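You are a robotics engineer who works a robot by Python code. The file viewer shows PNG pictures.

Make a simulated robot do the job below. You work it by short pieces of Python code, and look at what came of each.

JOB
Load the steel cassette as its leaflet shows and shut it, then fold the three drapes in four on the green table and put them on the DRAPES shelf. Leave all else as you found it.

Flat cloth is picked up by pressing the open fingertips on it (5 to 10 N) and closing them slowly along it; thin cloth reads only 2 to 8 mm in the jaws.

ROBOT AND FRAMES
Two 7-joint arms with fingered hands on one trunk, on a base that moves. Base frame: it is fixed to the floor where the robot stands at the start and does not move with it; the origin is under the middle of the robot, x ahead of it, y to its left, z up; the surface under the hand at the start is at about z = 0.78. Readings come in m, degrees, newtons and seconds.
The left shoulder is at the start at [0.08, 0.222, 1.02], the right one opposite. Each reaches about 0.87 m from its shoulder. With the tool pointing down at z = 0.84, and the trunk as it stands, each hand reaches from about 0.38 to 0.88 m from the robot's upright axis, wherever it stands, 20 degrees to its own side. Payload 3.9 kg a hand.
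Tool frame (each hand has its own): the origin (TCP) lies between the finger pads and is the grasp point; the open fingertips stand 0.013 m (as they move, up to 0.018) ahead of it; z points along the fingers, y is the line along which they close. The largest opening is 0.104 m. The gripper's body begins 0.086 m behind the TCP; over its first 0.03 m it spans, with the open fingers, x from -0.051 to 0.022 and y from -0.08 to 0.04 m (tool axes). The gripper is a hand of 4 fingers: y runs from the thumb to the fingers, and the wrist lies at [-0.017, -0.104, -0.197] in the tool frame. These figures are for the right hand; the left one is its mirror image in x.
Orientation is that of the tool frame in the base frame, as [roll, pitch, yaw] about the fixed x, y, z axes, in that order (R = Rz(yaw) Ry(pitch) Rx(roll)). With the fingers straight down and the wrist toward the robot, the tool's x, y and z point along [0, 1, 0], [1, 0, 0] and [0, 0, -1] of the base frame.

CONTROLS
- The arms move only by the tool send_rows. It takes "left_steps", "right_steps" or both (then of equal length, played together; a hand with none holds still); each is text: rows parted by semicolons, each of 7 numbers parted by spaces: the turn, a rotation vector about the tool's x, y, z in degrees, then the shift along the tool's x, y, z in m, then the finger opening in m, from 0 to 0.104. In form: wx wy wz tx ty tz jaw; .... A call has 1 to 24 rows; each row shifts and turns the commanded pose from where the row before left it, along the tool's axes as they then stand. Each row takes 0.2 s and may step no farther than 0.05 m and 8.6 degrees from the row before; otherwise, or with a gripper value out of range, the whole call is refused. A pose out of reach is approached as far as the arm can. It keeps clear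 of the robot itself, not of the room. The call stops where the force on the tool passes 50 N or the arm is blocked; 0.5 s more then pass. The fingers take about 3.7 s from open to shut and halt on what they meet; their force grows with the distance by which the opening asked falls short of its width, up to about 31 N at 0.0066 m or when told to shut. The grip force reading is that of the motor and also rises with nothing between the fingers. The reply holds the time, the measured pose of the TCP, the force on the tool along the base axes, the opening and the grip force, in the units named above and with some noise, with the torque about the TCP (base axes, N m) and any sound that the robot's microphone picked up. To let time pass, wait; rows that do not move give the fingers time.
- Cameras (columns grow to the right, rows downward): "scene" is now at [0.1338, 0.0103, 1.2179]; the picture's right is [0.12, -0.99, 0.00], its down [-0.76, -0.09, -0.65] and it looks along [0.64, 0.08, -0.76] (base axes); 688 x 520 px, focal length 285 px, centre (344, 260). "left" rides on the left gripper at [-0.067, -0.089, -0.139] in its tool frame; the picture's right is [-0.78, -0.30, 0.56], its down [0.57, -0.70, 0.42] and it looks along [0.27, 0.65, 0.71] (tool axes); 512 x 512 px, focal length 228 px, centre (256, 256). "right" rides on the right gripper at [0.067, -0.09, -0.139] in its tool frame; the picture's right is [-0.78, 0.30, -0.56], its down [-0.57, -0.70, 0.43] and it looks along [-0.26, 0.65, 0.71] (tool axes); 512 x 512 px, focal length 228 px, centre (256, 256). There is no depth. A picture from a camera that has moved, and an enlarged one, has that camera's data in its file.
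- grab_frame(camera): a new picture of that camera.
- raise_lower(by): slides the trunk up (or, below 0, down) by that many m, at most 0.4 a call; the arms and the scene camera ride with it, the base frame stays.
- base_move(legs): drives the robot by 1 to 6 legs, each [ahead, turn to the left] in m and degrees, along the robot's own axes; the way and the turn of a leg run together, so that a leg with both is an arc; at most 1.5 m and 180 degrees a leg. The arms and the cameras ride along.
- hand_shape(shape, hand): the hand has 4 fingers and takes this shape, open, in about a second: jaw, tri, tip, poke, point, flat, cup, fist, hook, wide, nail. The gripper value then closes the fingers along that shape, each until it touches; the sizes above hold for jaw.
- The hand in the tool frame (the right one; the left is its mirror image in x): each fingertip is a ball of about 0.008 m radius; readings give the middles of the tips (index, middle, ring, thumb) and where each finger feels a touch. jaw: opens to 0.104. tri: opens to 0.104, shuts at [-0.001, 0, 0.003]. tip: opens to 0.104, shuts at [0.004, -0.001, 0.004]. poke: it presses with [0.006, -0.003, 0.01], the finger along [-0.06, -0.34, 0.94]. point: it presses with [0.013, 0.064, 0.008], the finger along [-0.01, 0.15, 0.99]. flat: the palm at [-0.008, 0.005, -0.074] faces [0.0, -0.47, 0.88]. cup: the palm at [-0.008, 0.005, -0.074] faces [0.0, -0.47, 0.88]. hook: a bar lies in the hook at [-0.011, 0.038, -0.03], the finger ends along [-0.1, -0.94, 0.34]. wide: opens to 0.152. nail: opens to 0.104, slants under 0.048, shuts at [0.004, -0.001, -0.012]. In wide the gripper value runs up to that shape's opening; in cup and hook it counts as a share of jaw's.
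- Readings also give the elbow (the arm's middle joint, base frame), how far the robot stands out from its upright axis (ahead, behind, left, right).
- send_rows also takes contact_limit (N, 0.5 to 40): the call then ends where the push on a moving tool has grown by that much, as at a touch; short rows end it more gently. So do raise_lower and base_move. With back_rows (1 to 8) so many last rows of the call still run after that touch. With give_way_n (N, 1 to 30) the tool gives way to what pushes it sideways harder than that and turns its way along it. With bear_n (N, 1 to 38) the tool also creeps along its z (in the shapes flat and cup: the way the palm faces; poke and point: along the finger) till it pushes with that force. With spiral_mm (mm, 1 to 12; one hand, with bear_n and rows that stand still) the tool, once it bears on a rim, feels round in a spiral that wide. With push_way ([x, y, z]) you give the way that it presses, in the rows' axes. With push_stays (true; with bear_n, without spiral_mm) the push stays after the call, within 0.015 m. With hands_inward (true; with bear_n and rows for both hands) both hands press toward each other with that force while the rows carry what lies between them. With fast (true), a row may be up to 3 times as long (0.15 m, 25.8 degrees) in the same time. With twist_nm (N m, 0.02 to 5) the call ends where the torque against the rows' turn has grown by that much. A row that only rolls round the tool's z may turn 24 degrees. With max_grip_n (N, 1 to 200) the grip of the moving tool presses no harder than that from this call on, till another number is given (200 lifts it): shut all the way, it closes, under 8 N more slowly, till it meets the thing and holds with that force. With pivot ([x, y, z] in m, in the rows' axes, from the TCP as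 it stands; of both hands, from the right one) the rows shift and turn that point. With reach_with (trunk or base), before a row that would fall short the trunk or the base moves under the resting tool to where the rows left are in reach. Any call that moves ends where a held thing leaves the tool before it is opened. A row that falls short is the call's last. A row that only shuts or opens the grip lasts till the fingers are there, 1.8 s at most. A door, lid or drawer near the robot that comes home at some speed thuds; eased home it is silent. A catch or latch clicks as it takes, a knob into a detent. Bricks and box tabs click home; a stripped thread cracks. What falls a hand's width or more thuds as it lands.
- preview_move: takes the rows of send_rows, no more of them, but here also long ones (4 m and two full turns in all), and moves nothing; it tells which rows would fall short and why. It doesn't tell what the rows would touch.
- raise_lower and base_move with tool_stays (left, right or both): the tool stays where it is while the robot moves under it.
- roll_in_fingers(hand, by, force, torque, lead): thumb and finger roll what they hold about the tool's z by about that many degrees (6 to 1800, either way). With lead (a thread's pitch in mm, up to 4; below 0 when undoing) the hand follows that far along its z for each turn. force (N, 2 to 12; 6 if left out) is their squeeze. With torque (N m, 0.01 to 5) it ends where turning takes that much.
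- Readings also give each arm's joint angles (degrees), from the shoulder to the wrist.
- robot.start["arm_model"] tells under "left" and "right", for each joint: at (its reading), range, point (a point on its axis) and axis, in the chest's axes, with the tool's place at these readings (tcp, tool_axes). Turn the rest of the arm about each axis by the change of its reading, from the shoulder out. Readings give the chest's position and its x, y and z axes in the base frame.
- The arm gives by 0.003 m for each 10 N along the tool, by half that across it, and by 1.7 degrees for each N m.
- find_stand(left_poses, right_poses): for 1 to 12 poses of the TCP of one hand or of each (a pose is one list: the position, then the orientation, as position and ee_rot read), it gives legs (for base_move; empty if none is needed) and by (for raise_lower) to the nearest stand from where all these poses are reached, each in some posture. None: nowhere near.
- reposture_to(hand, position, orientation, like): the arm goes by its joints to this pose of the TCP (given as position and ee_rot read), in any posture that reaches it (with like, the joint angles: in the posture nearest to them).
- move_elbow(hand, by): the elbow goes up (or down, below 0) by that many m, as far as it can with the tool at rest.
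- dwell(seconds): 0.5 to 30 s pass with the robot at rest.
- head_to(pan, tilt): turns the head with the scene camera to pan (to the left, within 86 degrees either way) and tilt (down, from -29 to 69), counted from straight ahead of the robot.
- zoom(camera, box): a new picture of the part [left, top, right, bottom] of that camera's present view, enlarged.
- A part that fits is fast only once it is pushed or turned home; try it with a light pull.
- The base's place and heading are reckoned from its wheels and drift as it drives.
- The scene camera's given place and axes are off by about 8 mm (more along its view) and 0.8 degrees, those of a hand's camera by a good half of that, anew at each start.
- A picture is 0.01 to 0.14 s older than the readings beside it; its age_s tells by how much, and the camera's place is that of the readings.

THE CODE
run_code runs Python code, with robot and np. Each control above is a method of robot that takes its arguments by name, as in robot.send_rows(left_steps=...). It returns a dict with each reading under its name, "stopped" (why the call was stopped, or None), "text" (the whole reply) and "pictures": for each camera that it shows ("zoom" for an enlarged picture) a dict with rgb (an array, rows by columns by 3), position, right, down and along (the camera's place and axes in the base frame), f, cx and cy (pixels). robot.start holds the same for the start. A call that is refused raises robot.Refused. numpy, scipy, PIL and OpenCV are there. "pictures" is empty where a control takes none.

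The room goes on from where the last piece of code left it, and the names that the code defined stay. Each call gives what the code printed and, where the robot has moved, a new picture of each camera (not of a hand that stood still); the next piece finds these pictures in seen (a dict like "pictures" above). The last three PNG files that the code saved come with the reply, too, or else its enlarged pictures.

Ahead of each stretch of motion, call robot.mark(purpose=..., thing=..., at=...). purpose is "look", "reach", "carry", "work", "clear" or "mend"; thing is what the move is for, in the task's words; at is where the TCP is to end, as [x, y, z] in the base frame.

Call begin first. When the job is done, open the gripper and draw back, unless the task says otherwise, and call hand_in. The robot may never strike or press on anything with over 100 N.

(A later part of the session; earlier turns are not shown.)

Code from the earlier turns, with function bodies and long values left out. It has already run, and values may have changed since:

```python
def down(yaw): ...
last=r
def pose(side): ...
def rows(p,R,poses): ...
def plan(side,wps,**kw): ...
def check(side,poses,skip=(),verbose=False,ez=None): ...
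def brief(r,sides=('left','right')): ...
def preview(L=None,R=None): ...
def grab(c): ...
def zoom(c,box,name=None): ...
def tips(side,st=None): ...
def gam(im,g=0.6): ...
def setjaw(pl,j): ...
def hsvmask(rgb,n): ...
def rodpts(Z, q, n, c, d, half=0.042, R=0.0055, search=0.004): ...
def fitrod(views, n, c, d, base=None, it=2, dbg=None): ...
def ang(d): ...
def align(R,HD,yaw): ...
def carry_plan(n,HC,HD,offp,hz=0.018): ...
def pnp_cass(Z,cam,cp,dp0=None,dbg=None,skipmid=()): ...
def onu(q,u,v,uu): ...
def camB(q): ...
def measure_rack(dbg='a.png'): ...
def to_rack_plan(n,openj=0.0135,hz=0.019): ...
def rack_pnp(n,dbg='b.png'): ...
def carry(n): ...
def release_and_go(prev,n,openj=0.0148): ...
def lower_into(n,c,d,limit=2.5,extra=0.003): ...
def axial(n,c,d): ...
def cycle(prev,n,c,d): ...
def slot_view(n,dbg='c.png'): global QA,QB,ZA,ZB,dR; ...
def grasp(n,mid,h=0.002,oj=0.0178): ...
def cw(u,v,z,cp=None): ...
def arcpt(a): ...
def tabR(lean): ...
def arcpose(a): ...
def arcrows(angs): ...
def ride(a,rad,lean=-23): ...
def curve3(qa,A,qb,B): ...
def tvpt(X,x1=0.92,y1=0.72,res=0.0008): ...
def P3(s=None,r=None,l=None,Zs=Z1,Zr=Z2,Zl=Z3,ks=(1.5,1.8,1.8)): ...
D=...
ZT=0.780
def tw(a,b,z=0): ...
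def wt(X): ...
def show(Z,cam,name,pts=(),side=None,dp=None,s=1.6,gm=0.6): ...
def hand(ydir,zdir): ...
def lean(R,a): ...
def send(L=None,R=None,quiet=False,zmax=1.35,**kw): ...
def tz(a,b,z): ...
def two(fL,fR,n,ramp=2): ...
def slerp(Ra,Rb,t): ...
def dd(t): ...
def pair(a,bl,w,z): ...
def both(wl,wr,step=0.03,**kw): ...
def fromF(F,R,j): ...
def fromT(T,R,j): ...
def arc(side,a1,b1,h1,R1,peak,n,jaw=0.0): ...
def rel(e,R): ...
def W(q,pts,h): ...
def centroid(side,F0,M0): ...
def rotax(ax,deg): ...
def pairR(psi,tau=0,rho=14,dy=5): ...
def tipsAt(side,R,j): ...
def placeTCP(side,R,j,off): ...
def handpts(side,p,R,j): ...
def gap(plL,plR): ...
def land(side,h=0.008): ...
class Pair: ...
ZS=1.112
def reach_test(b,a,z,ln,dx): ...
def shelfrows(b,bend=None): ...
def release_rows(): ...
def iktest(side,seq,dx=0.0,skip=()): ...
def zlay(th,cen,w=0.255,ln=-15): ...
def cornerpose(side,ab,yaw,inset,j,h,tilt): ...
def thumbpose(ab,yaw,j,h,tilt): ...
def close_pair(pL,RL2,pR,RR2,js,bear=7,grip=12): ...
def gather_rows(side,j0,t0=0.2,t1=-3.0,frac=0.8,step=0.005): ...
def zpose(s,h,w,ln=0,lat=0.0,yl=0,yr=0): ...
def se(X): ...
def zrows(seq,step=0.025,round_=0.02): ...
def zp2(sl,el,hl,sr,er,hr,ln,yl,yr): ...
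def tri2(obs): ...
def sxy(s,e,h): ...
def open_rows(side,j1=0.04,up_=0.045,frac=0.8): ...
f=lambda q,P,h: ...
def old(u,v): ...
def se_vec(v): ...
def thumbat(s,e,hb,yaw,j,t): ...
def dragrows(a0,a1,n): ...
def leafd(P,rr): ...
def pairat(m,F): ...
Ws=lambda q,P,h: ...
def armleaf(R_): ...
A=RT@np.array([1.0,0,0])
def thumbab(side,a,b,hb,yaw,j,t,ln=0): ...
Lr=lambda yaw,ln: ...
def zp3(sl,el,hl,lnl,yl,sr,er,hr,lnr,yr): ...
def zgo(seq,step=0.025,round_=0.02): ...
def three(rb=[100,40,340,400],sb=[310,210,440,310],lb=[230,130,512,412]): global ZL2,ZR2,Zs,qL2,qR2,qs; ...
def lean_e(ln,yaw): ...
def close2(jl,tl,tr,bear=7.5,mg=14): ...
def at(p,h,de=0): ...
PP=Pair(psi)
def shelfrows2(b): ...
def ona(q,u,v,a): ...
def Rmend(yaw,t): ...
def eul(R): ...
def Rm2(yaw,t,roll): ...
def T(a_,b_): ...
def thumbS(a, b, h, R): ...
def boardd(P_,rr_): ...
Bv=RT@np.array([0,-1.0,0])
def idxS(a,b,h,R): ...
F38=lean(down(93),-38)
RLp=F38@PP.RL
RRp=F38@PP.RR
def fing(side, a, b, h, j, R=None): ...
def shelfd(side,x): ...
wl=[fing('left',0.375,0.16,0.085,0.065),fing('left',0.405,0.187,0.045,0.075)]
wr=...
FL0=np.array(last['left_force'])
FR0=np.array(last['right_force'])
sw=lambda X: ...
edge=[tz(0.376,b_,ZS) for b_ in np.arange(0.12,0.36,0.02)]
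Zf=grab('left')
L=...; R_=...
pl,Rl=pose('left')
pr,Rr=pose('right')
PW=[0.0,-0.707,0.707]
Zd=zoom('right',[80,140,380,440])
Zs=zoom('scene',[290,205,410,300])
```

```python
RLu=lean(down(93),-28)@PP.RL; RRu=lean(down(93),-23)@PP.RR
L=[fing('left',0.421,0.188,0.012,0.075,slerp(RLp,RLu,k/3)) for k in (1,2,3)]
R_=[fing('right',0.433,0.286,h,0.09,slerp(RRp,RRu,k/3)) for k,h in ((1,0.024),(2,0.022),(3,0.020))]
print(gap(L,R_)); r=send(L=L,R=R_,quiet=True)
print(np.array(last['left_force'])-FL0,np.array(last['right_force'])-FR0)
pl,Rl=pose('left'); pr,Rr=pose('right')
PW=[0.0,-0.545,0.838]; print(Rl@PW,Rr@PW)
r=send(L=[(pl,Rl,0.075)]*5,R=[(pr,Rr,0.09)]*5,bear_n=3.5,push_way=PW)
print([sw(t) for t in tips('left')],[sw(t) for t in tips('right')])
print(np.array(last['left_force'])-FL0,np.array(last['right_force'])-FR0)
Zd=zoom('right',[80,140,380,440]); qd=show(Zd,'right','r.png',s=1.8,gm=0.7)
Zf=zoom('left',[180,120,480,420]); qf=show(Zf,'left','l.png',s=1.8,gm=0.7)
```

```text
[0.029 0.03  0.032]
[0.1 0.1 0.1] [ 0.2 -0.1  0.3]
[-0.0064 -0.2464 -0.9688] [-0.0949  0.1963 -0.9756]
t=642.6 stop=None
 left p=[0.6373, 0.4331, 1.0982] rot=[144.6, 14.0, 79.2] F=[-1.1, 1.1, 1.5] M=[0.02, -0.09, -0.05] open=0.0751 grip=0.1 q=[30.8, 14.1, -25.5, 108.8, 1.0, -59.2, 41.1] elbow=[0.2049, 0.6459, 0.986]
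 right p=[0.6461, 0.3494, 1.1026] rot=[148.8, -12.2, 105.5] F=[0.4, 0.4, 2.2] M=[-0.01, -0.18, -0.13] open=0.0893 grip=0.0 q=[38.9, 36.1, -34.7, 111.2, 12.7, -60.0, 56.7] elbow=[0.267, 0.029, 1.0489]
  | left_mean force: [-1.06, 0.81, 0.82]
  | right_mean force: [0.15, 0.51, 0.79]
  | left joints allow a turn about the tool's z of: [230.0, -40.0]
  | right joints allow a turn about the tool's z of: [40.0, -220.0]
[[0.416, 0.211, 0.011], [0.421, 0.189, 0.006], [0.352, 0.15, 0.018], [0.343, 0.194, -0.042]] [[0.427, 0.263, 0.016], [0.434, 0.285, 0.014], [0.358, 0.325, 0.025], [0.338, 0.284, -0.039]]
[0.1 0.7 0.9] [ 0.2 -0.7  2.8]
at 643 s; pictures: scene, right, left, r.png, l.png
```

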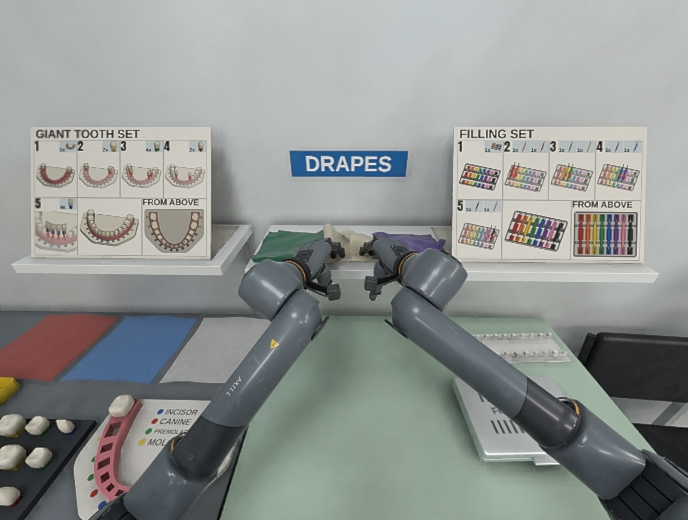

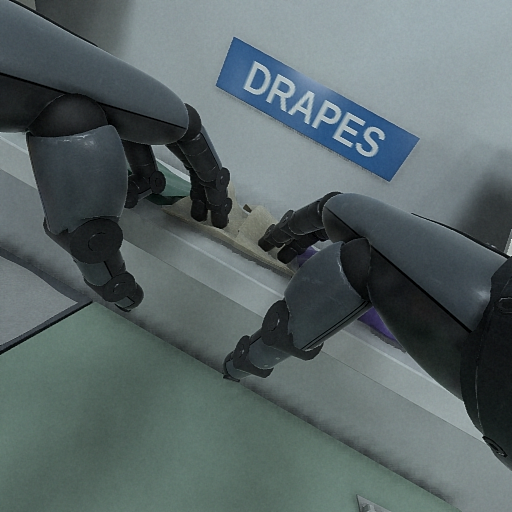

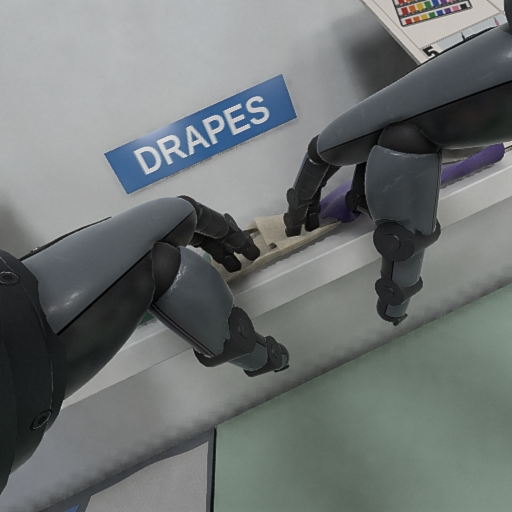

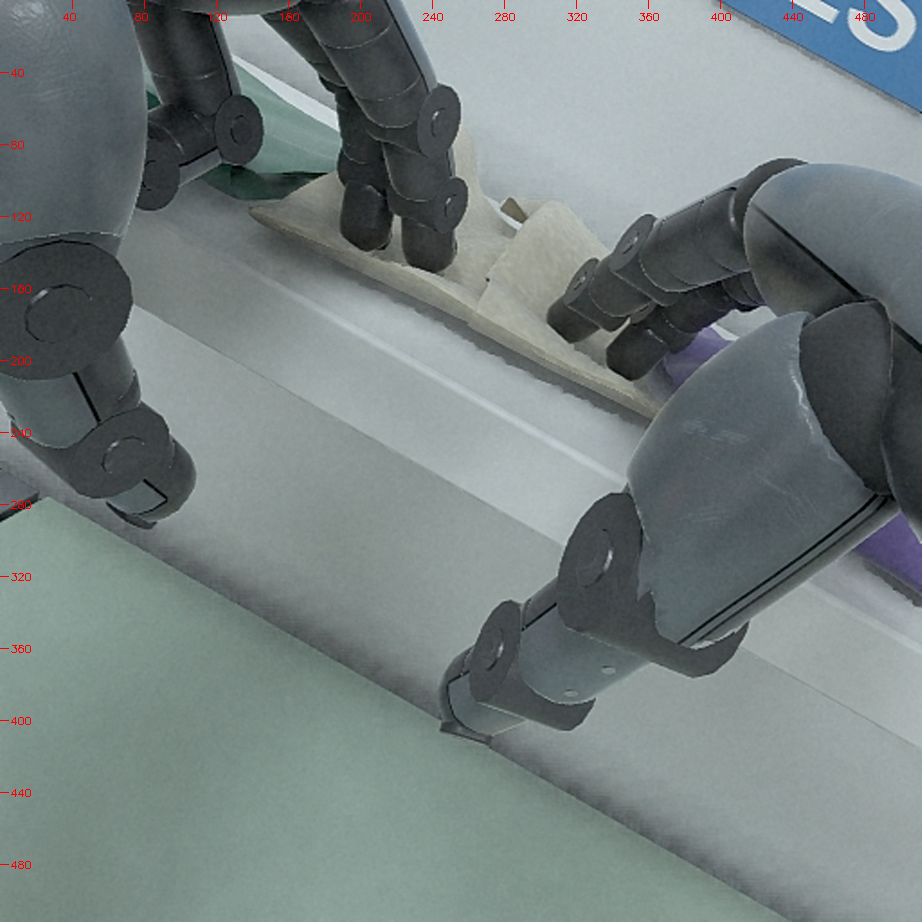

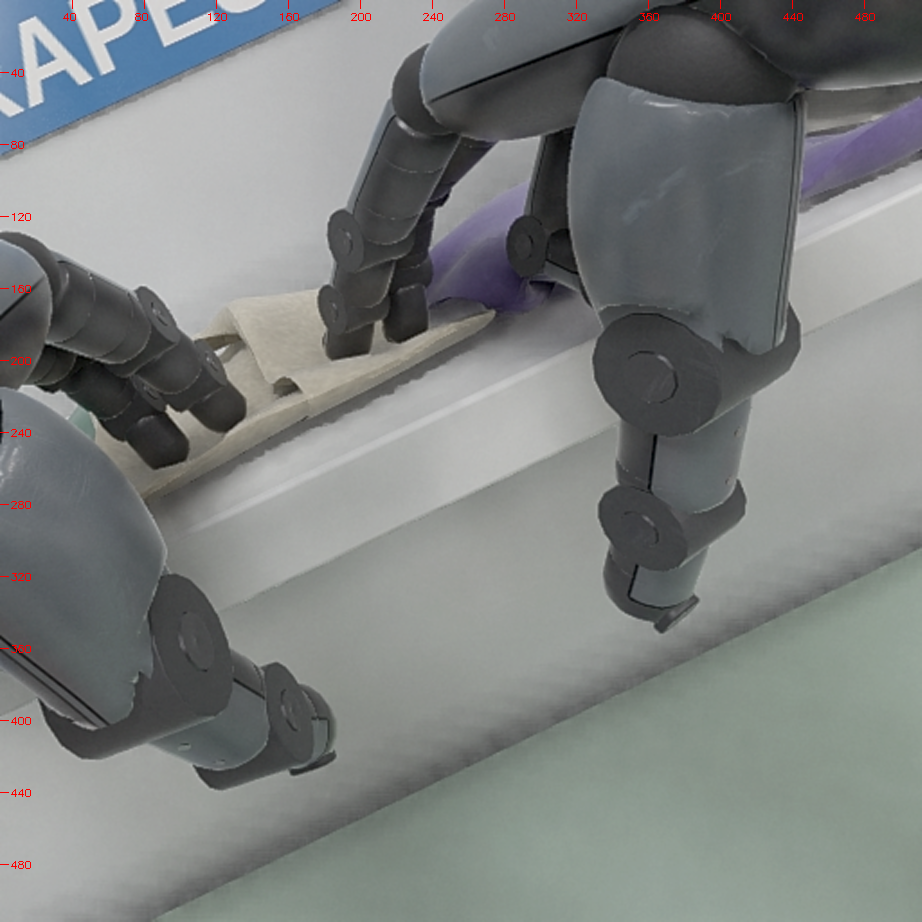

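```python
tl=sw(tips('left')[1]); tr=sw(tips('right')[1]); Rl=pose('left')[1]; Rr=pose('right')[1]
us=[0.0,0.06,0.19,0.34,0.5,0.66,0.81,0.94,1.0]
L=[fing('left',tl[0]+(0.382-tl[0])*u,tl[1],tl[2],0.075,slerp(Rl,RLp,u)) for u in us]
R_=[fing('right',tr[0]+(0.382-tr[0])*u,tr[1]-0.002*u,tr[2],0.09,slerp(Rr,RRp,u)) for u in us]
print(sw(L[0][0]),sw(pose('left')[0]),sw(R_[0][0]),sw(pose('right')[0]),gap(L,R_).min())
a_={'left_steps':'; '.join(rows(*pose('left'),L)),'right_steps':'; '.join(rows(*pose('right'),R_))}
txt=robot.preview_move(**a_)['text']; print(txt[:200])
if txt.startswith('every row is in reach'):
    robot.mark(purpose='mend',thing='beige drape',at=R_[-1][0].tolist())
    r=send(L=L,R=R_,bear_n=3.5,push_way=[0.0,-0.62,0.785])
    print([sw(t) for t in tips('left')],[sw(t) for t in tips('right')])
    Zd=zoom('right',[80,140,380,440]); qd=show(Zd,'right','r.png',s=1.8,gm=0.7)
    Zf=zoom('left',[180,120,480,420]); qf=show(Zf,'left','l.png',s=1.8,gm=0.7)
    Zs=zoom('scene',[290,205,410,300]); qs=show(Zs,'scene','s.png',dp=D['s8'],s=1.4,gm=0.8)
```

```text
[0.379, 0.195, -0.014] [0.379, 0.196, -0.014] [0.384, 0.28, -0.008] [0.383, 0.28, -0.009] 0.024
every row is in reach
left fingertips at the last pose, as now bent (base frame): [[0.635, 0.419, 1.121], [0.641, 0.44, 1.117], [0.569, 0.477, 1.116], [0.572, 0.432, 1.056]]
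right fingertips at the la
t=645.0 stop=None
 left p=[0.6022, 0.4318, 1.0909] rot=[134.4, 11.6, 76.6] F=[-0.5, 0.6, 2.4] M=[0.1, -0.06, -0.01] open=0.0743 grip=0.0 q=[19.4, 13.6, -28.6, 115.5, -11.3, -47.5, 42.3] elbow=[0.15, 0.649, 0.9551]
 right p=[0.6016, 0.3487, 1.0923] rot=[135.1, -7.8, 107.7] F=[0.6, 1.1, 1.5] M=[0.02, -0.14, -0.18] open=0.0889 grip=0.1 q=[24.8, 34.7, -36.4, 119.0, -12.5, -50.0, 61.6] elbow=[0.209, 0.02, 1.0031]
  | left joints allow a turn about the tool's z of: [60.0, -20.0]
  | right joints allow a turn about the tool's z of: [40.0, -350.0]
[[0.376, 0.21, 0.01], [0.38, 0.19, 0.005], [0.312, 0.149, 0.005], [0.313, 0.194, -0.055]] [[0.375, 0.262, 0.016], [0.381, 0.283, 0.013], [0.305, 0.322, 0.008], [0.302, 0.283, -0.059]]
at 645 s; pictures: scene, right, left, r.png, l.png, s.png
```

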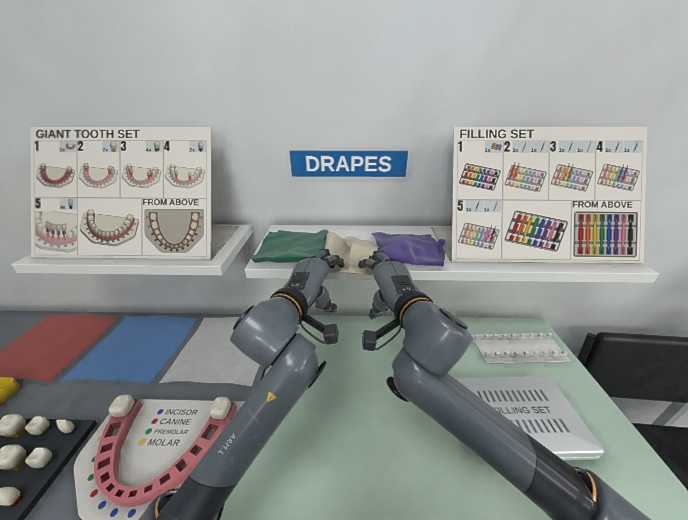

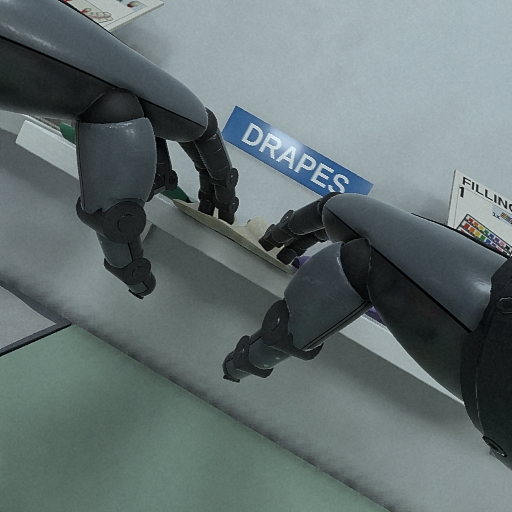

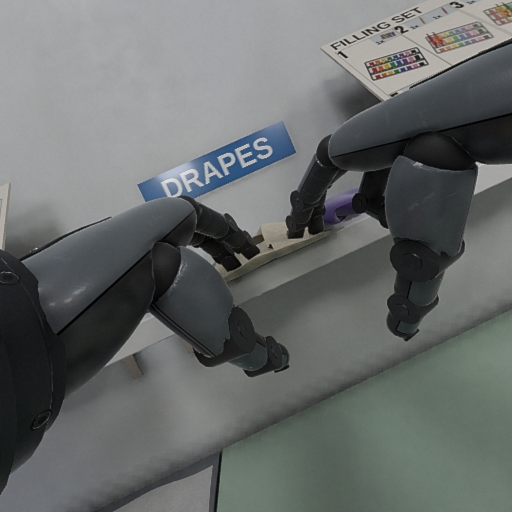

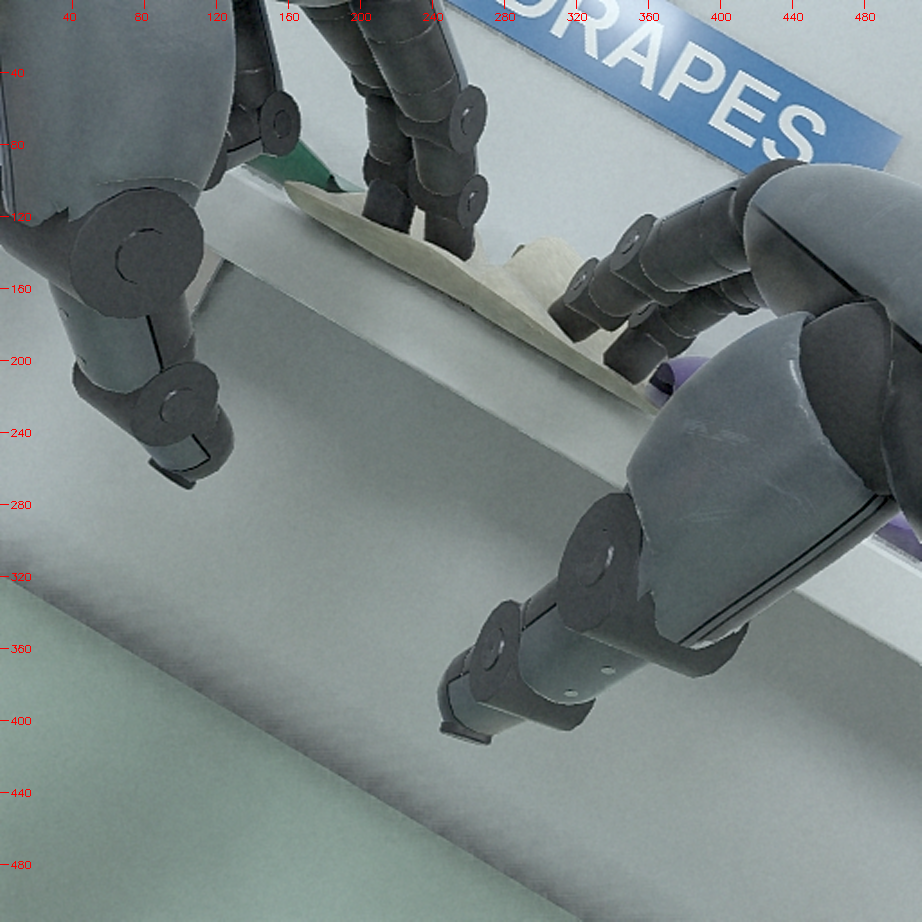

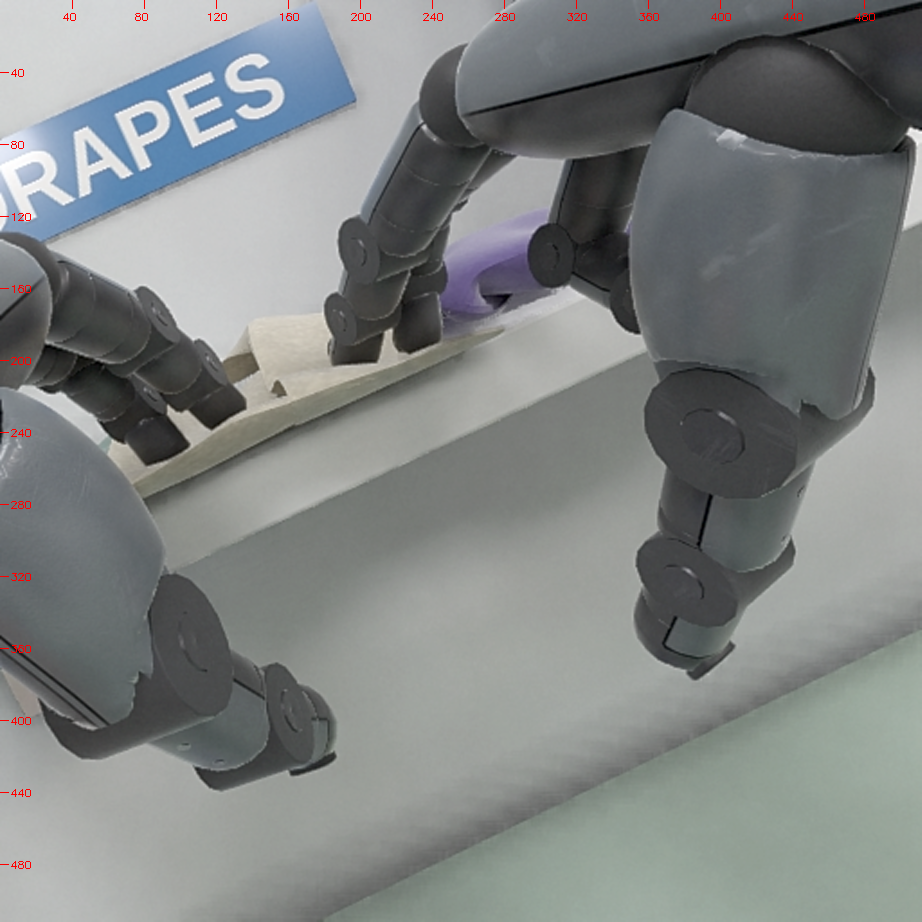

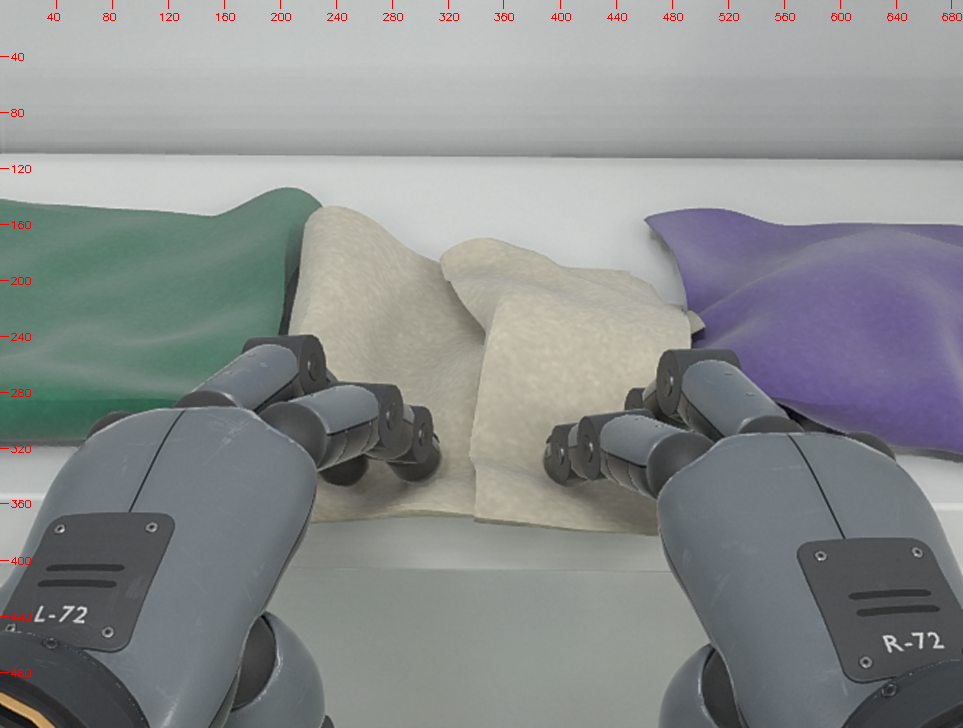

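```python
import inspect
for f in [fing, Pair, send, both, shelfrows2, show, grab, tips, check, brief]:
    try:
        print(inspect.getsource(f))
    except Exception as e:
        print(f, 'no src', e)
print(PP.oL, PP.oR)
print(brief(last) if False else '')
```

```text
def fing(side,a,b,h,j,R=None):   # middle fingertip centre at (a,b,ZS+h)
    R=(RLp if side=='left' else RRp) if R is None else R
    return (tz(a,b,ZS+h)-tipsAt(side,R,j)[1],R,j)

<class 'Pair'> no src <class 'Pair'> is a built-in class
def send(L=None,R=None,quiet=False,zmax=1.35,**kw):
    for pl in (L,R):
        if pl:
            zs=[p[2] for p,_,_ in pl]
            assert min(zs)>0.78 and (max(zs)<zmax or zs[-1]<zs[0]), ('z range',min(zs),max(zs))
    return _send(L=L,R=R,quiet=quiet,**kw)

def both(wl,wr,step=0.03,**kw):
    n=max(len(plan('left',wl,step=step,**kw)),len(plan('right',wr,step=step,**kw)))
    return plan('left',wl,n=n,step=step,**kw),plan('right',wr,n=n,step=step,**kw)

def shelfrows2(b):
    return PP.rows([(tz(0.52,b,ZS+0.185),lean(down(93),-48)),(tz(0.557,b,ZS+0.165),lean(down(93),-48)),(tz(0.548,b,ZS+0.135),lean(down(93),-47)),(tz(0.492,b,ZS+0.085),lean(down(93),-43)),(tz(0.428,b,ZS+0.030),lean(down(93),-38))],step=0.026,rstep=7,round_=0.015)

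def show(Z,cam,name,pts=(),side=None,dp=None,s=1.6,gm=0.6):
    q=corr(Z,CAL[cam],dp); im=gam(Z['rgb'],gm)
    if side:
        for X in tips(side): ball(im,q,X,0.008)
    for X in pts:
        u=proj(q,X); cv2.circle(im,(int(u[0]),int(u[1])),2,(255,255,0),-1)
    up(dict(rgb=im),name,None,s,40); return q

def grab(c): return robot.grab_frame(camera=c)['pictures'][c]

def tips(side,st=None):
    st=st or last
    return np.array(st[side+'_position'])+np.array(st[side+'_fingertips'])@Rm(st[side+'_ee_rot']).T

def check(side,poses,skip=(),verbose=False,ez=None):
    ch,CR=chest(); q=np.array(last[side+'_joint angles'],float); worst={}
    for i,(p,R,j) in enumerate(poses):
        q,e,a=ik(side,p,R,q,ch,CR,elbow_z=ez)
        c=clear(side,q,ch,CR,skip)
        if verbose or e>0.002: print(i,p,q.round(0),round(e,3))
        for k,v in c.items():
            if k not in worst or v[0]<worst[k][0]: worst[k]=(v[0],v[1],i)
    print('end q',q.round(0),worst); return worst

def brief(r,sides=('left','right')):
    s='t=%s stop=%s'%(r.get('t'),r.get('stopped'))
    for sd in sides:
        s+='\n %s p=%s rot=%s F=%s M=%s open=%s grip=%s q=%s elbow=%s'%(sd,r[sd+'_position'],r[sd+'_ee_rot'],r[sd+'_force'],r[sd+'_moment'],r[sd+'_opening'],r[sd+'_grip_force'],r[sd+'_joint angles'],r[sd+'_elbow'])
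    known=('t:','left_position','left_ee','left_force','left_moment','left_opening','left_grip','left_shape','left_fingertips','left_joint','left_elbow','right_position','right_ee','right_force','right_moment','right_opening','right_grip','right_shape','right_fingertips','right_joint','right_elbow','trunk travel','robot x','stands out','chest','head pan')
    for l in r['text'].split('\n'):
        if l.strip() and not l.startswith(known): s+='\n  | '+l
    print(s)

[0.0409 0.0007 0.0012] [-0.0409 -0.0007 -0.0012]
at 645 s; pictures: none, as the robot has not moved
```

```python
brief(last)
for c in ['left','right']:
    Z=grab(c); q=show(Z,c,c+'_a.png',side=c)
Z=grab('scene'); q=show(Z,'scene','scene_a.png',dp=D['s8'])
for s in ['left','right']:
    print(s,[sw(X).round(3) for X in tips(s)])
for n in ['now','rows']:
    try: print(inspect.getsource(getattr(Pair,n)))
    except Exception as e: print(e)
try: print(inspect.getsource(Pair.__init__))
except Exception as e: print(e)
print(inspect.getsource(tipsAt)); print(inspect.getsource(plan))
```

```text
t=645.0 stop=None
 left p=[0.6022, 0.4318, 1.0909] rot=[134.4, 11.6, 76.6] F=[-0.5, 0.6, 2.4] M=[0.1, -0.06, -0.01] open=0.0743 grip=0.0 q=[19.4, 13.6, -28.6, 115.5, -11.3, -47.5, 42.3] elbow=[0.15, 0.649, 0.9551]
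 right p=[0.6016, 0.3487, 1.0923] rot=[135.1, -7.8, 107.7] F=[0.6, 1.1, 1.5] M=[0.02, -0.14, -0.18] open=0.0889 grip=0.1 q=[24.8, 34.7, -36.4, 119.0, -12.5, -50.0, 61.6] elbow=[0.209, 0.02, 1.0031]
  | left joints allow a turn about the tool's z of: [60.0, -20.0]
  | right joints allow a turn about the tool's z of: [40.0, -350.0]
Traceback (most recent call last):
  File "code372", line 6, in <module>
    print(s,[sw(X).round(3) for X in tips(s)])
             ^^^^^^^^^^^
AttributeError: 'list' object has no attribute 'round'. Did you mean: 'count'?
at 645 s; pictures: left_a.png, right_a.png, scene_a.png
```

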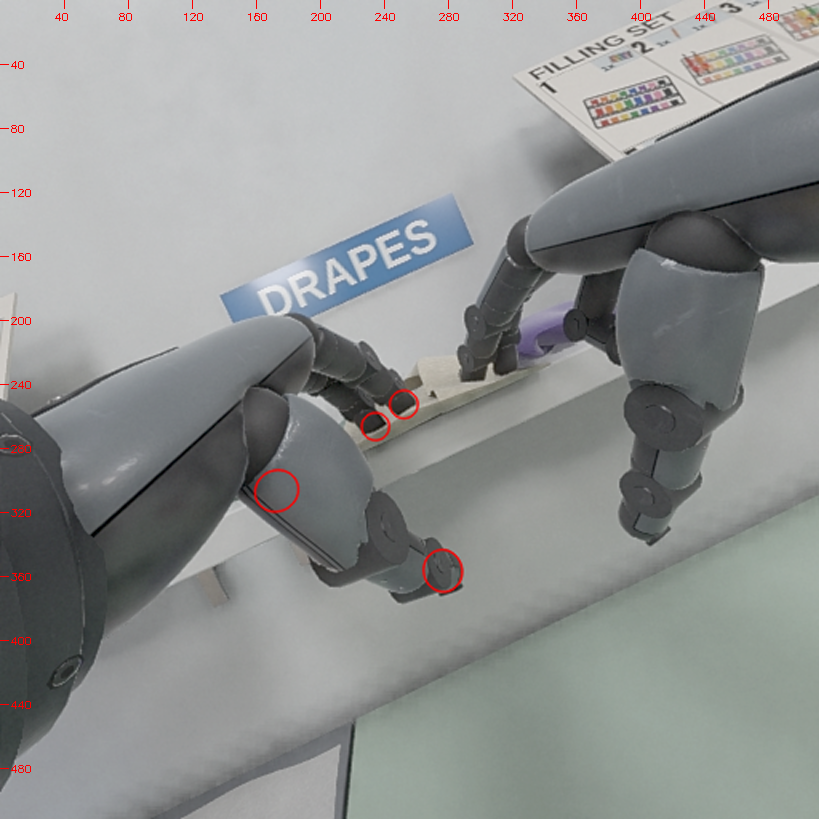

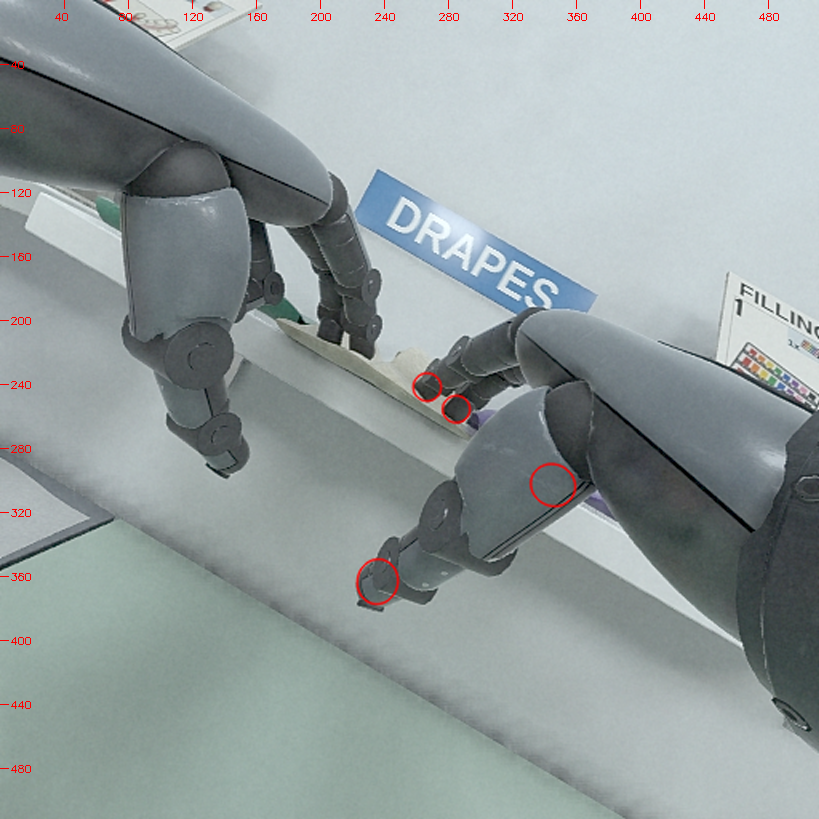

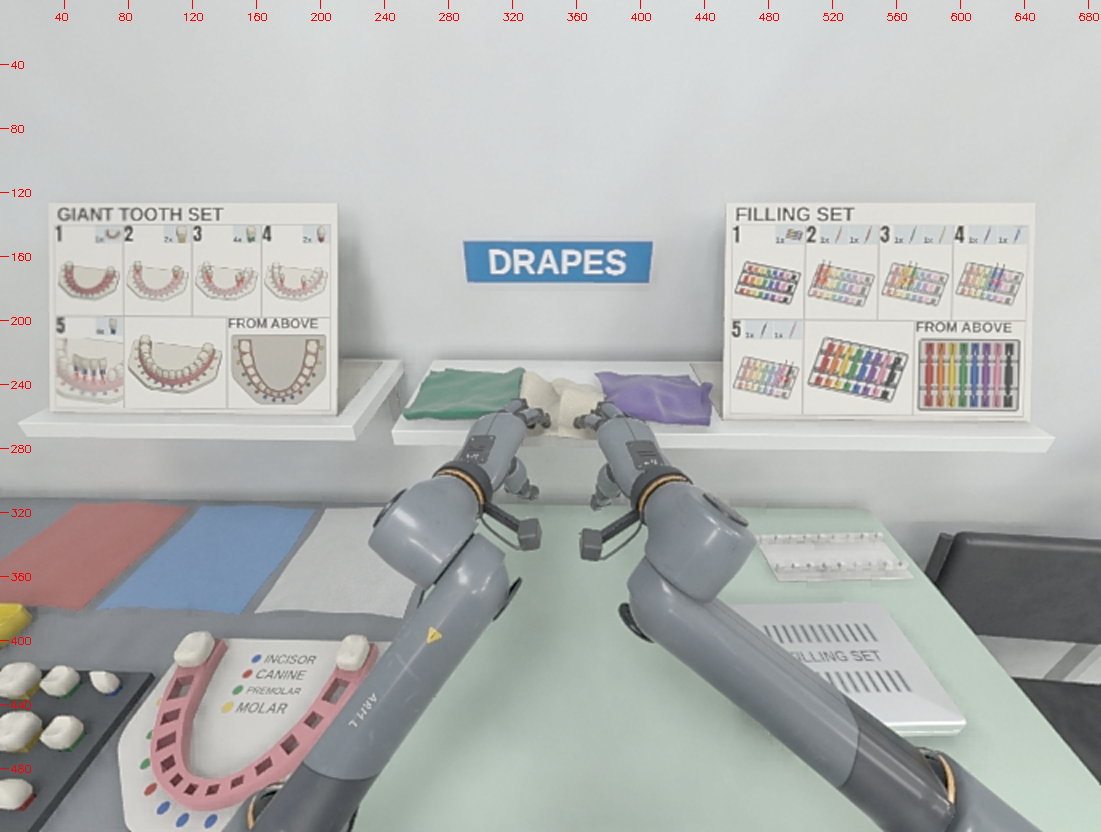

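```python
for s in ['left','right']:
    print(s,[sw(X) for X in tips(s)])
for s,R in [('left',RLp),('right',RRp)]:
    for j in [0.075,0.06,0.045,0.03,0.02,0.01,0.005,0.0]:
        t=tipsAt(s,R,j); d=t-t[1]
        print(s,j,[(round(x@A,4),round(x@Bv,4),round(x[2],4)) for x in d], 'tcp',(round(-t[1]@A,4),round(-t[1]@Bv,4),round(-t[1][2],4)))
print(PP.__dict__.keys())
Z=robot.zoom(camera='scene',box=[240,200,460,320])['pictures']['zoom']
from PIL import Image
Image.fromarray(Z['rgb']).save('z1.png')
Z=robot.zoom(camera='left',box=[200,190,360,320])['pictures']['zoom']
Image.fromarray(Z['rgb']).save('z2.png')
Z=robot.zoom(camera='right',box=[150,170,320,300])['pictures']['zoom']
Image.fromarray(Z['rgb']).save('z3.png')
```

```text
left [[0.376, 0.21, 0.01], [0.38, 0.19, 0.005], [0.312, 0.149, 0.005], [0.313, 0.194, -0.055]]
right [[0.375, 0.262, 0.016], [0.381, 0.283, 0.013], [0.305, 0.322, 0.008], [0.302, 0.283, -0.059]]
left 0.075 [(np.float64(-0.0055), np.float64(0.0189), np.float64(0.0035)), (np.float64(0.0), np.float64(0.0), np.float64(0.0)), (np.float64(-0.0695), np.float64(0.0051), np.float64(-0.0618))] tcp (np.float64(-0.0382), np.float64(0.0066), np.float64(-0.0273))
left 0.06 [(np.float64(-0.0055), np.float64(0.0189), np.float64(0.0035)), (np.float64(0.0), np.float64(0.0), np.float64(0.0)), (np.float64(-0.0588), np.float64(0.006), np.float64(-0.0513))] tcp (np.float64(-0.0328), np.float64(0.0071), np.float64(-0.0221))
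left 0.045 [(np.float64(-0.0055), np.float64(0.0189), np.float64(0.0035)), (np.float64(0.0), np.float64(0.0), np.float64(0.0)), (np.float64(-0.0481), np.float64(0.0068), np.float64(-0.0409))] tcp (np.float64(-0.0275), np.float64(0.0075), np.float64(-0.0169))
left 0.03 [(np.float64(-0.0055), np.float64(0.0189), np.float64(0.0035)), (np.float64(0.0), np.float64(0.0), np.float64(0.0)), (np.float64(-0.0373), np.float64(0.0076), np.float64(-0.0304))] tcp (np.float64(-0.0221), np.float64(0.0079), np.float64(-0.0116))
left 0.02 [(np.float64(-0.0055), np.float64(0.0189), np.float64(0.0035)), (np.float64(0.0), np.float64(0.0), np.float64(0.0)), (np.float64(-0.0302), np.float64(0.0081), np.float64(-0.0235))] tcp (np.float64(-0.0185), np.float64(0.0081), np.float64(-0.0082))
left 0.01 [(np.float64(-0.0055), np.float64(0.0189), np.float64(0.0035)), (np.float64(0.0), np.float64(0.0), np.float64(0.0)), (np.float64(-0.023), np.float64(0.0087), np.float64(-0.0165))] tcp (np.float64(-0.015), np.float64(0.0084), np.float64(-0.0047))
left 0.005 [(np.float64(-0.0055), np.float64(0.0189), np.float64(0.0035)), (np.float64(0.0), np.float64(0.0), np.float64(0.0)), (np.float64(-0.0195), np.float64(0.0089), np.float64(-0.013))] tcp (np.float64(-0.0132), np.float64(0.0085), np.float64(-0.0029))
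left 0.0 [(np.float64(-0.0055), np.float64(0.0189), np.float64(0.0035)), (np.float64(0.0), np.float64(0.0), np.float64(0.0)), (np.float64(-0.0159), np.float64(0.0092), np.float64(-0.0095))] tcp (np.float64(-0.0114), np.float64(0.0087), np.float64(-0.0012))
right 0.075 [(np.float64(-0.0052), np.float64(-0.0192), np.float64(0.0019)), (np.float64(0.0), np.float64(0.0), np.float64(0.0)), (np.float64(-0.0683), np.float64(-0.0016), np.float64(-0.0633))] tcp (np.float64(-0.0376), np.float64(-0.0052), np.float64(-0.0284))
right 0.06 [(np.float64(-0.0052), np.float64(-0.0192), np.float64(0.0019)), (np.float64(0.0), np.float64(0.0), np.float64(0.0)), (np.float64(-0.0578), np.float64(-0.003), np.float64(-0.0527))] tcp (np.float64(-0.0323), np.float64(-0.0059), np.float64(-0.0232))
right 0.045 [(np.float64(-0.0052), np.float64(-0.0192), np.float64(0.0019)), (np.float64(0.0), np.float64(0.0), np.float64(0.0)), (np.float64(-0.0472), np.float64(-0.0045), np.float64(-0.0422))] tcp (np.float64(-0.027), np.float64(-0.0066), np.float64(-0.0179))
right 0.03 [(np.float64(-0.0052), np.float64(-0.0192), np.float64(0.0019)), (np.float64(0.0), np.float64(0.0), np.float64(0.0)), (np.float64(-0.0367), np.float64(-0.0059), np.float64(-0.0316))] tcp (np.float64(-0.0218), np.float64(-0.0073), np.float64(-0.0126))
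right 0.02 [(np.float64(-0.0052), np.float64(-0.0192), np.float64(0.0019)), (np.float64(0.0), np.float64(0.0), np.float64(0.0)), (np.float64(-0.0296), np.float64(-0.0068), np.float64(-0.0246))] tcp (np.float64(-0.0182), np.float64(-0.0078), np.float64(-0.0091))
right 0.01 [(np.float64(-0.0052), np.float64(-0.0192), np.float64(0.0019)), (np.float64(0.0), np.float64(0.0), np.float64(0.0)), (np.float64(-0.0226), np.float64(-0.0078), np.float64(-0.0175))] tcp (np.float64(-0.0147), np.float64(-0.0083), np.float64(-0.0056))
right 0.005 [(np.float64(-0.0052), np.float64(-0.0192), np.float64(0.0019)), (np.float64(0.0), np.float64(0.0), np.float64(0.0)), (np.float64(-0.0191), np.float64(-0.0082), np.float64(-0.014))] tcp (np.float64(-0.013), np.float64(-0.0085), np.float64(-0.0038))
right 0.0 [(np.float64(-0.0052), np.float64(-0.0192), np.float64(0.0019)), (np.float64(0.0), np.float64(0.0), np.float64(0.0)), (np.float64(-0.0155), np.float64(-0.0087), np.float64(-0.0105))] tcp (np.float64(-0.0112), np.float64(-0.0088), np.float64(-0.0021))
dict_keys(['m', 'F', 'oL', 'oR', 'RL', 'RR'])
at 645 s; pictures: z1.png, z2.png, z3.png
```

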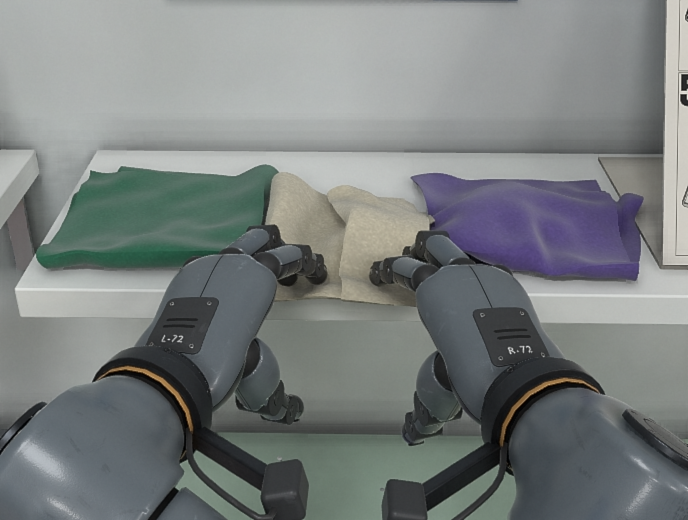

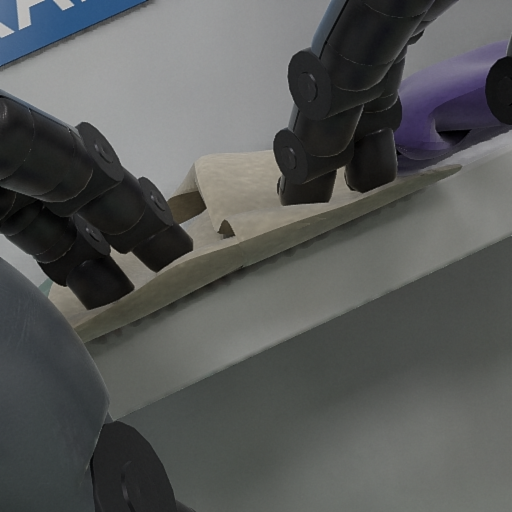

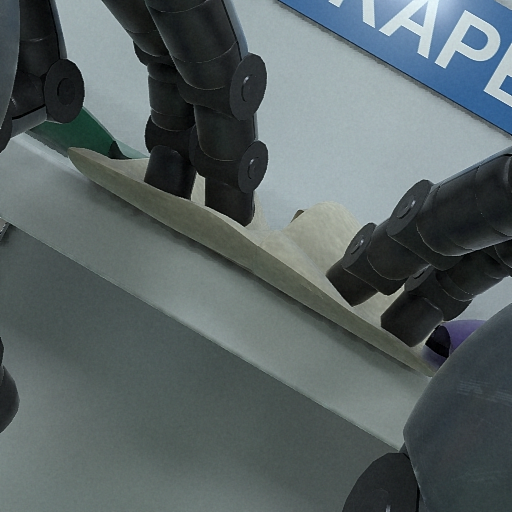

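```python
js=[0.09-0.0053*(i+1) for i in range(17)]
js=[max(0,j) for j in js]; js[-1]=0
L=[];Rr=[]
for j in js:
    f=np.clip((0.03-j)/0.03,0,1)
    jl=min(j,0.075)
    if 0.072<jl<0.075: jl=0.075
    L.append(fing('left',0.380-0.002*f,0.190,0.006+0.006*f,jl))
    Rr.append(fing('right',0.381-0.003*f,0.283,0.0135+0.004*f,j))
L+= [L[-1]]*3; Rr+=[Rr[-1]]*3
robot.mark(purpose='mend',thing='beige drape',at=list(map(float,L[-1][0])))
r=send(L=L,R=Rr,max_grip_n=13,contact_limit=12)
for s in ['left','right']:
    print(s,[sw(X) for X in tips(s)])
Z=robot.zoom(camera='scene',box=[240,200,460,320])['pictures']['zoom']
Image.fromarray(Z['rgb']).save('z1.png')
Z=robot.zoom(camera='left',box=[190,190,370,340])['pictures']['zoom']
Image.fromarray(gam(Z['rgb'],0.7)).save('z2.png')
Z=robot.zoom(camera='right',box=[140,170,330,330])['pictures']['zoom']
Image.fromarray(gam(Z['rgb'],0.7)).save('z3.png')
```

```text
t=649.5 stop=None
 left p=[0.6256, 0.4301, 1.123] rot=[134.6, 12.3, 77.2] F=[-0.3, 0.2, 3.3] M=[0.07, -0.03, 0.01] open=0.0 grip=13.2 q=[26.4, 12.7, -26.4, 112.3, -7.9, -51.0, 41.8] elbow=[0.1841, 0.6419, 0.9709]
 right p=[0.6293, 0.3544, 1.1287] rot=[134.7, -7.2, 108.3] F=[1.6, 1.3, 4.0] M=[0.04, -0.12, -0.19] open=0.0 grip=12.7 q=[32.4, 34.5, -35.2, 115.3, -5.9, -51.4, 58.9] elbow=[0.2422, 0.0289, 1.024]
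  | left_mean force: [-0.59, 0.25, 2.77]
  | right_mean force: [0.74, 1.16, 2.17]
  | left joints allow a turn about the tool's z of: [60.0, -30.0]
  | right joints allow a turn about the tool's z of: [30.0, -60.0]
left [[0.371, 0.206, 0.013], [0.376, 0.19, 0.008], [0.332, 0.15, 0.039], [0.361, 0.199, -0.001]]
right [[0.37, 0.266, 0.018], [0.377, 0.283, 0.016], [0.331, 0.319, 0.049], [0.361, 0.274, 0.005]]
at 649 s; pictures: scene, right, left, z1.png, z2.png, z3.png
```

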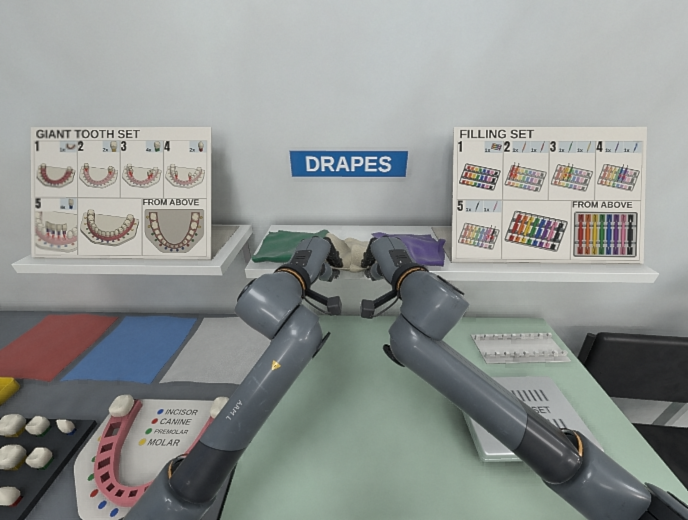

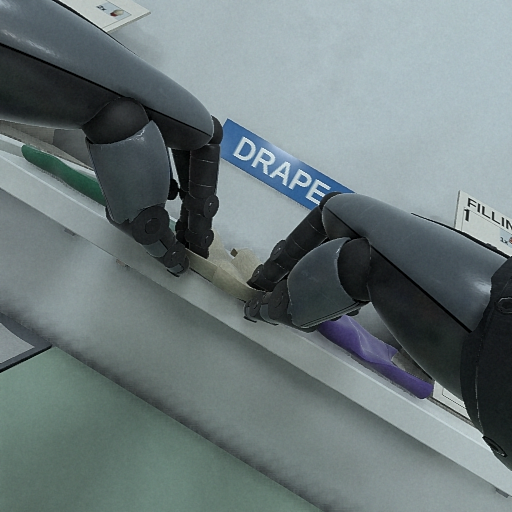

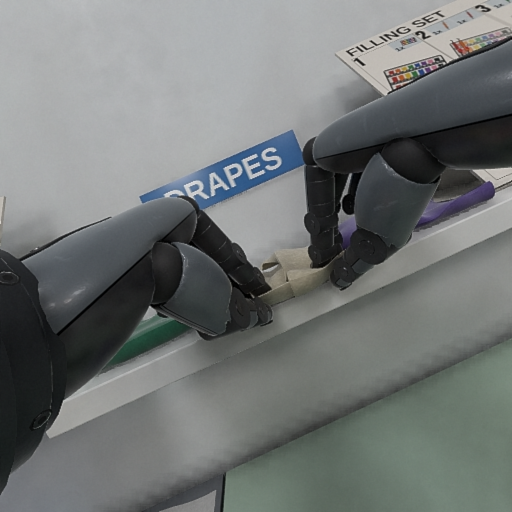

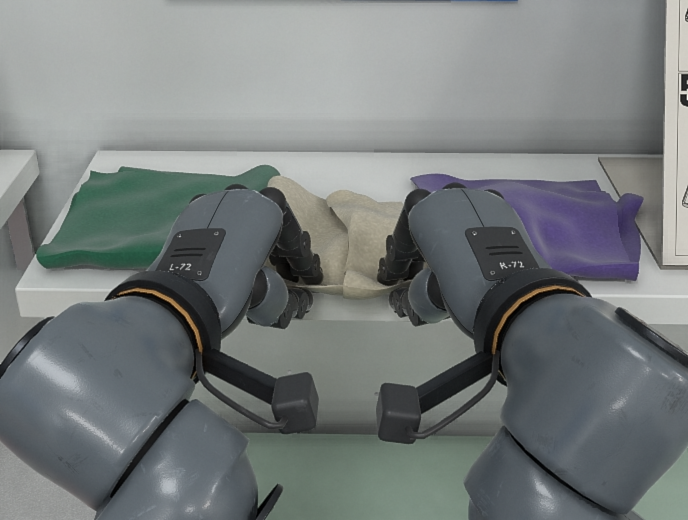

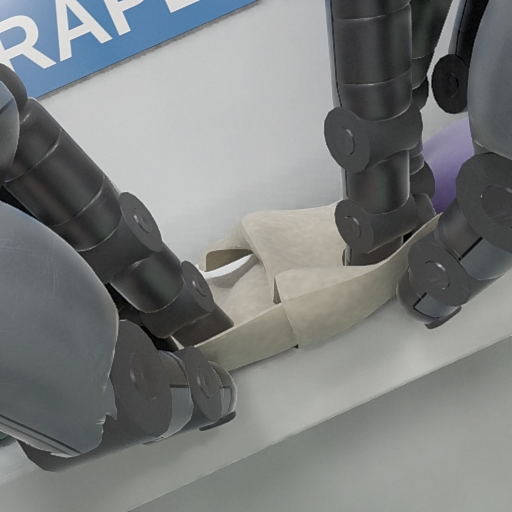

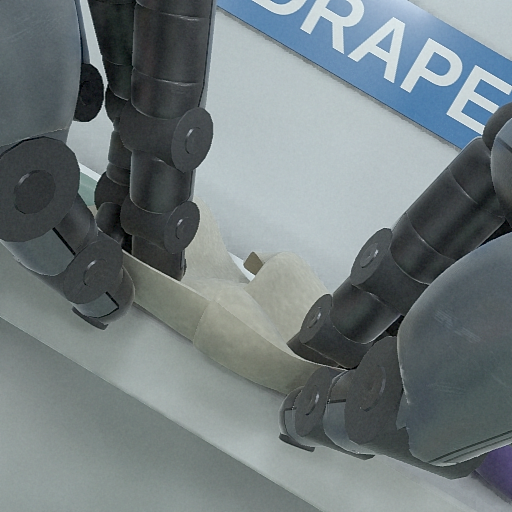

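```python
import copy
pl,Rl=pose('left'); pr,Rr_=pose('right')
F0=lean(down(93),-38)
PQ=copy.copy(PP)
m=(pl+pr)/2
PQ.m=m; PQ.F=F0; PQ.oL=F0.T@(pl-m); PQ.oR=F0.T@(pr-m)
print(sw(m),PQ.oL,PQ.oR)
bm=sw(m)[1]
res=PQ.rows([(tz(0.372,bm,ZS+0.035),lean(down(93),-39)),(tz(0.395,bm,ZS+0.075),lean(down(93),-42))],step=0.014,rstep=7,round_=0.01)
L,Rr=res
print(len(L),[ (sw(p),j) for p,R,j in L])
print([ (sw(p),j) for p,R,j in Rr])
```

```text
[0.367, 0.236, 0.014] [ 0.038  -0.0012  0.0011] [-0.038   0.0012 -0.0011]
7 [([0.368, 0.198, 0.015], 0.0), ([0.37, 0.198, 0.024], 0.0), ([0.375, 0.198, 0.037], 0.0), ([0.382, 0.198, 0.049], 0.0), ([0.389, 0.198, 0.06], 0.0), ([0.393, 0.198, 0.068], 0.0), ([0.395, 0.198, 0.072], 0.0)]
[([0.368, 0.274, 0.021], 0.0), ([0.37, 0.274, 0.03], 0.0), ([0.375, 0.274, 0.043], 0.0), ([0.381, 0.274, 0.054], 0.0), ([0.388, 0.274, 0.066], 0.0), ([0.392, 0.274, 0.074], 0.0), ([0.395, 0.274, 0.078], 0.0)]
at 649 s; pictures: none, as the robot has not moved
```

```python
robot.mark(purpose='mend',thing='beige drape',at=list(map(float,L[-1][0])))
r=send(L=L,R=Rr,max_grip_n=13)
def views3(bs=[240,170,460,320],bl=[170,170,400,400],br=[110,160,340,390],g=0.7):
    Z=robot.zoom(camera='scene',box=bs)['pictures']['zoom']; Image.fromarray(Z['rgb']).save('z1.png')
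    Z2=robot.zoom(camera='left',box=bl)['pictures']['zoom']; Image.fromarray(gam(Z2['rgb'],g)).save('z2.png')
    Z3=robot.zoom(camera='right',box=br)['pictures']['zoom']; Image.fromarray(gam(Z3['rgb'],g)).save('z3.png')
    return Z,Z2,Z3
ZZ=views3()
```

```text
t=651.4 stop=None
 left p=[0.6547, 0.4316, 1.1829] rot=[130.8, 10.7, 75.8] F=[-1.0, 0.2, 0.5] M=[0.1, 0.01, 0.01] open=0.0 grip=12.8 q=[35.4, 13.3, -23.4, 108.2, -4.2, -51.3, 39.9] elbow=[0.225, 0.64, 0.9991]
 right p=[0.6586, 0.3569, 1.1871] rot=[131.1, -6.2, 108.7] F=[0.2, 1.4, -0.7] M=[0.03, -0.08, -0.21] open=0.0 grip=13.7 q=[40.8, 34.7, -33.6, 110.9, -2.2, -51.4, 57.5] elbow=[0.2751, 0.0378, 1.0511]
  | left joints allow a turn about the tool's z of: [250.0, -30.0]
  | right joints allow a turn about the tool's z of: [30.0, -60.0]
at 651 s; pictures: scene, right, left, z1.png, z2.png, z3.png
```

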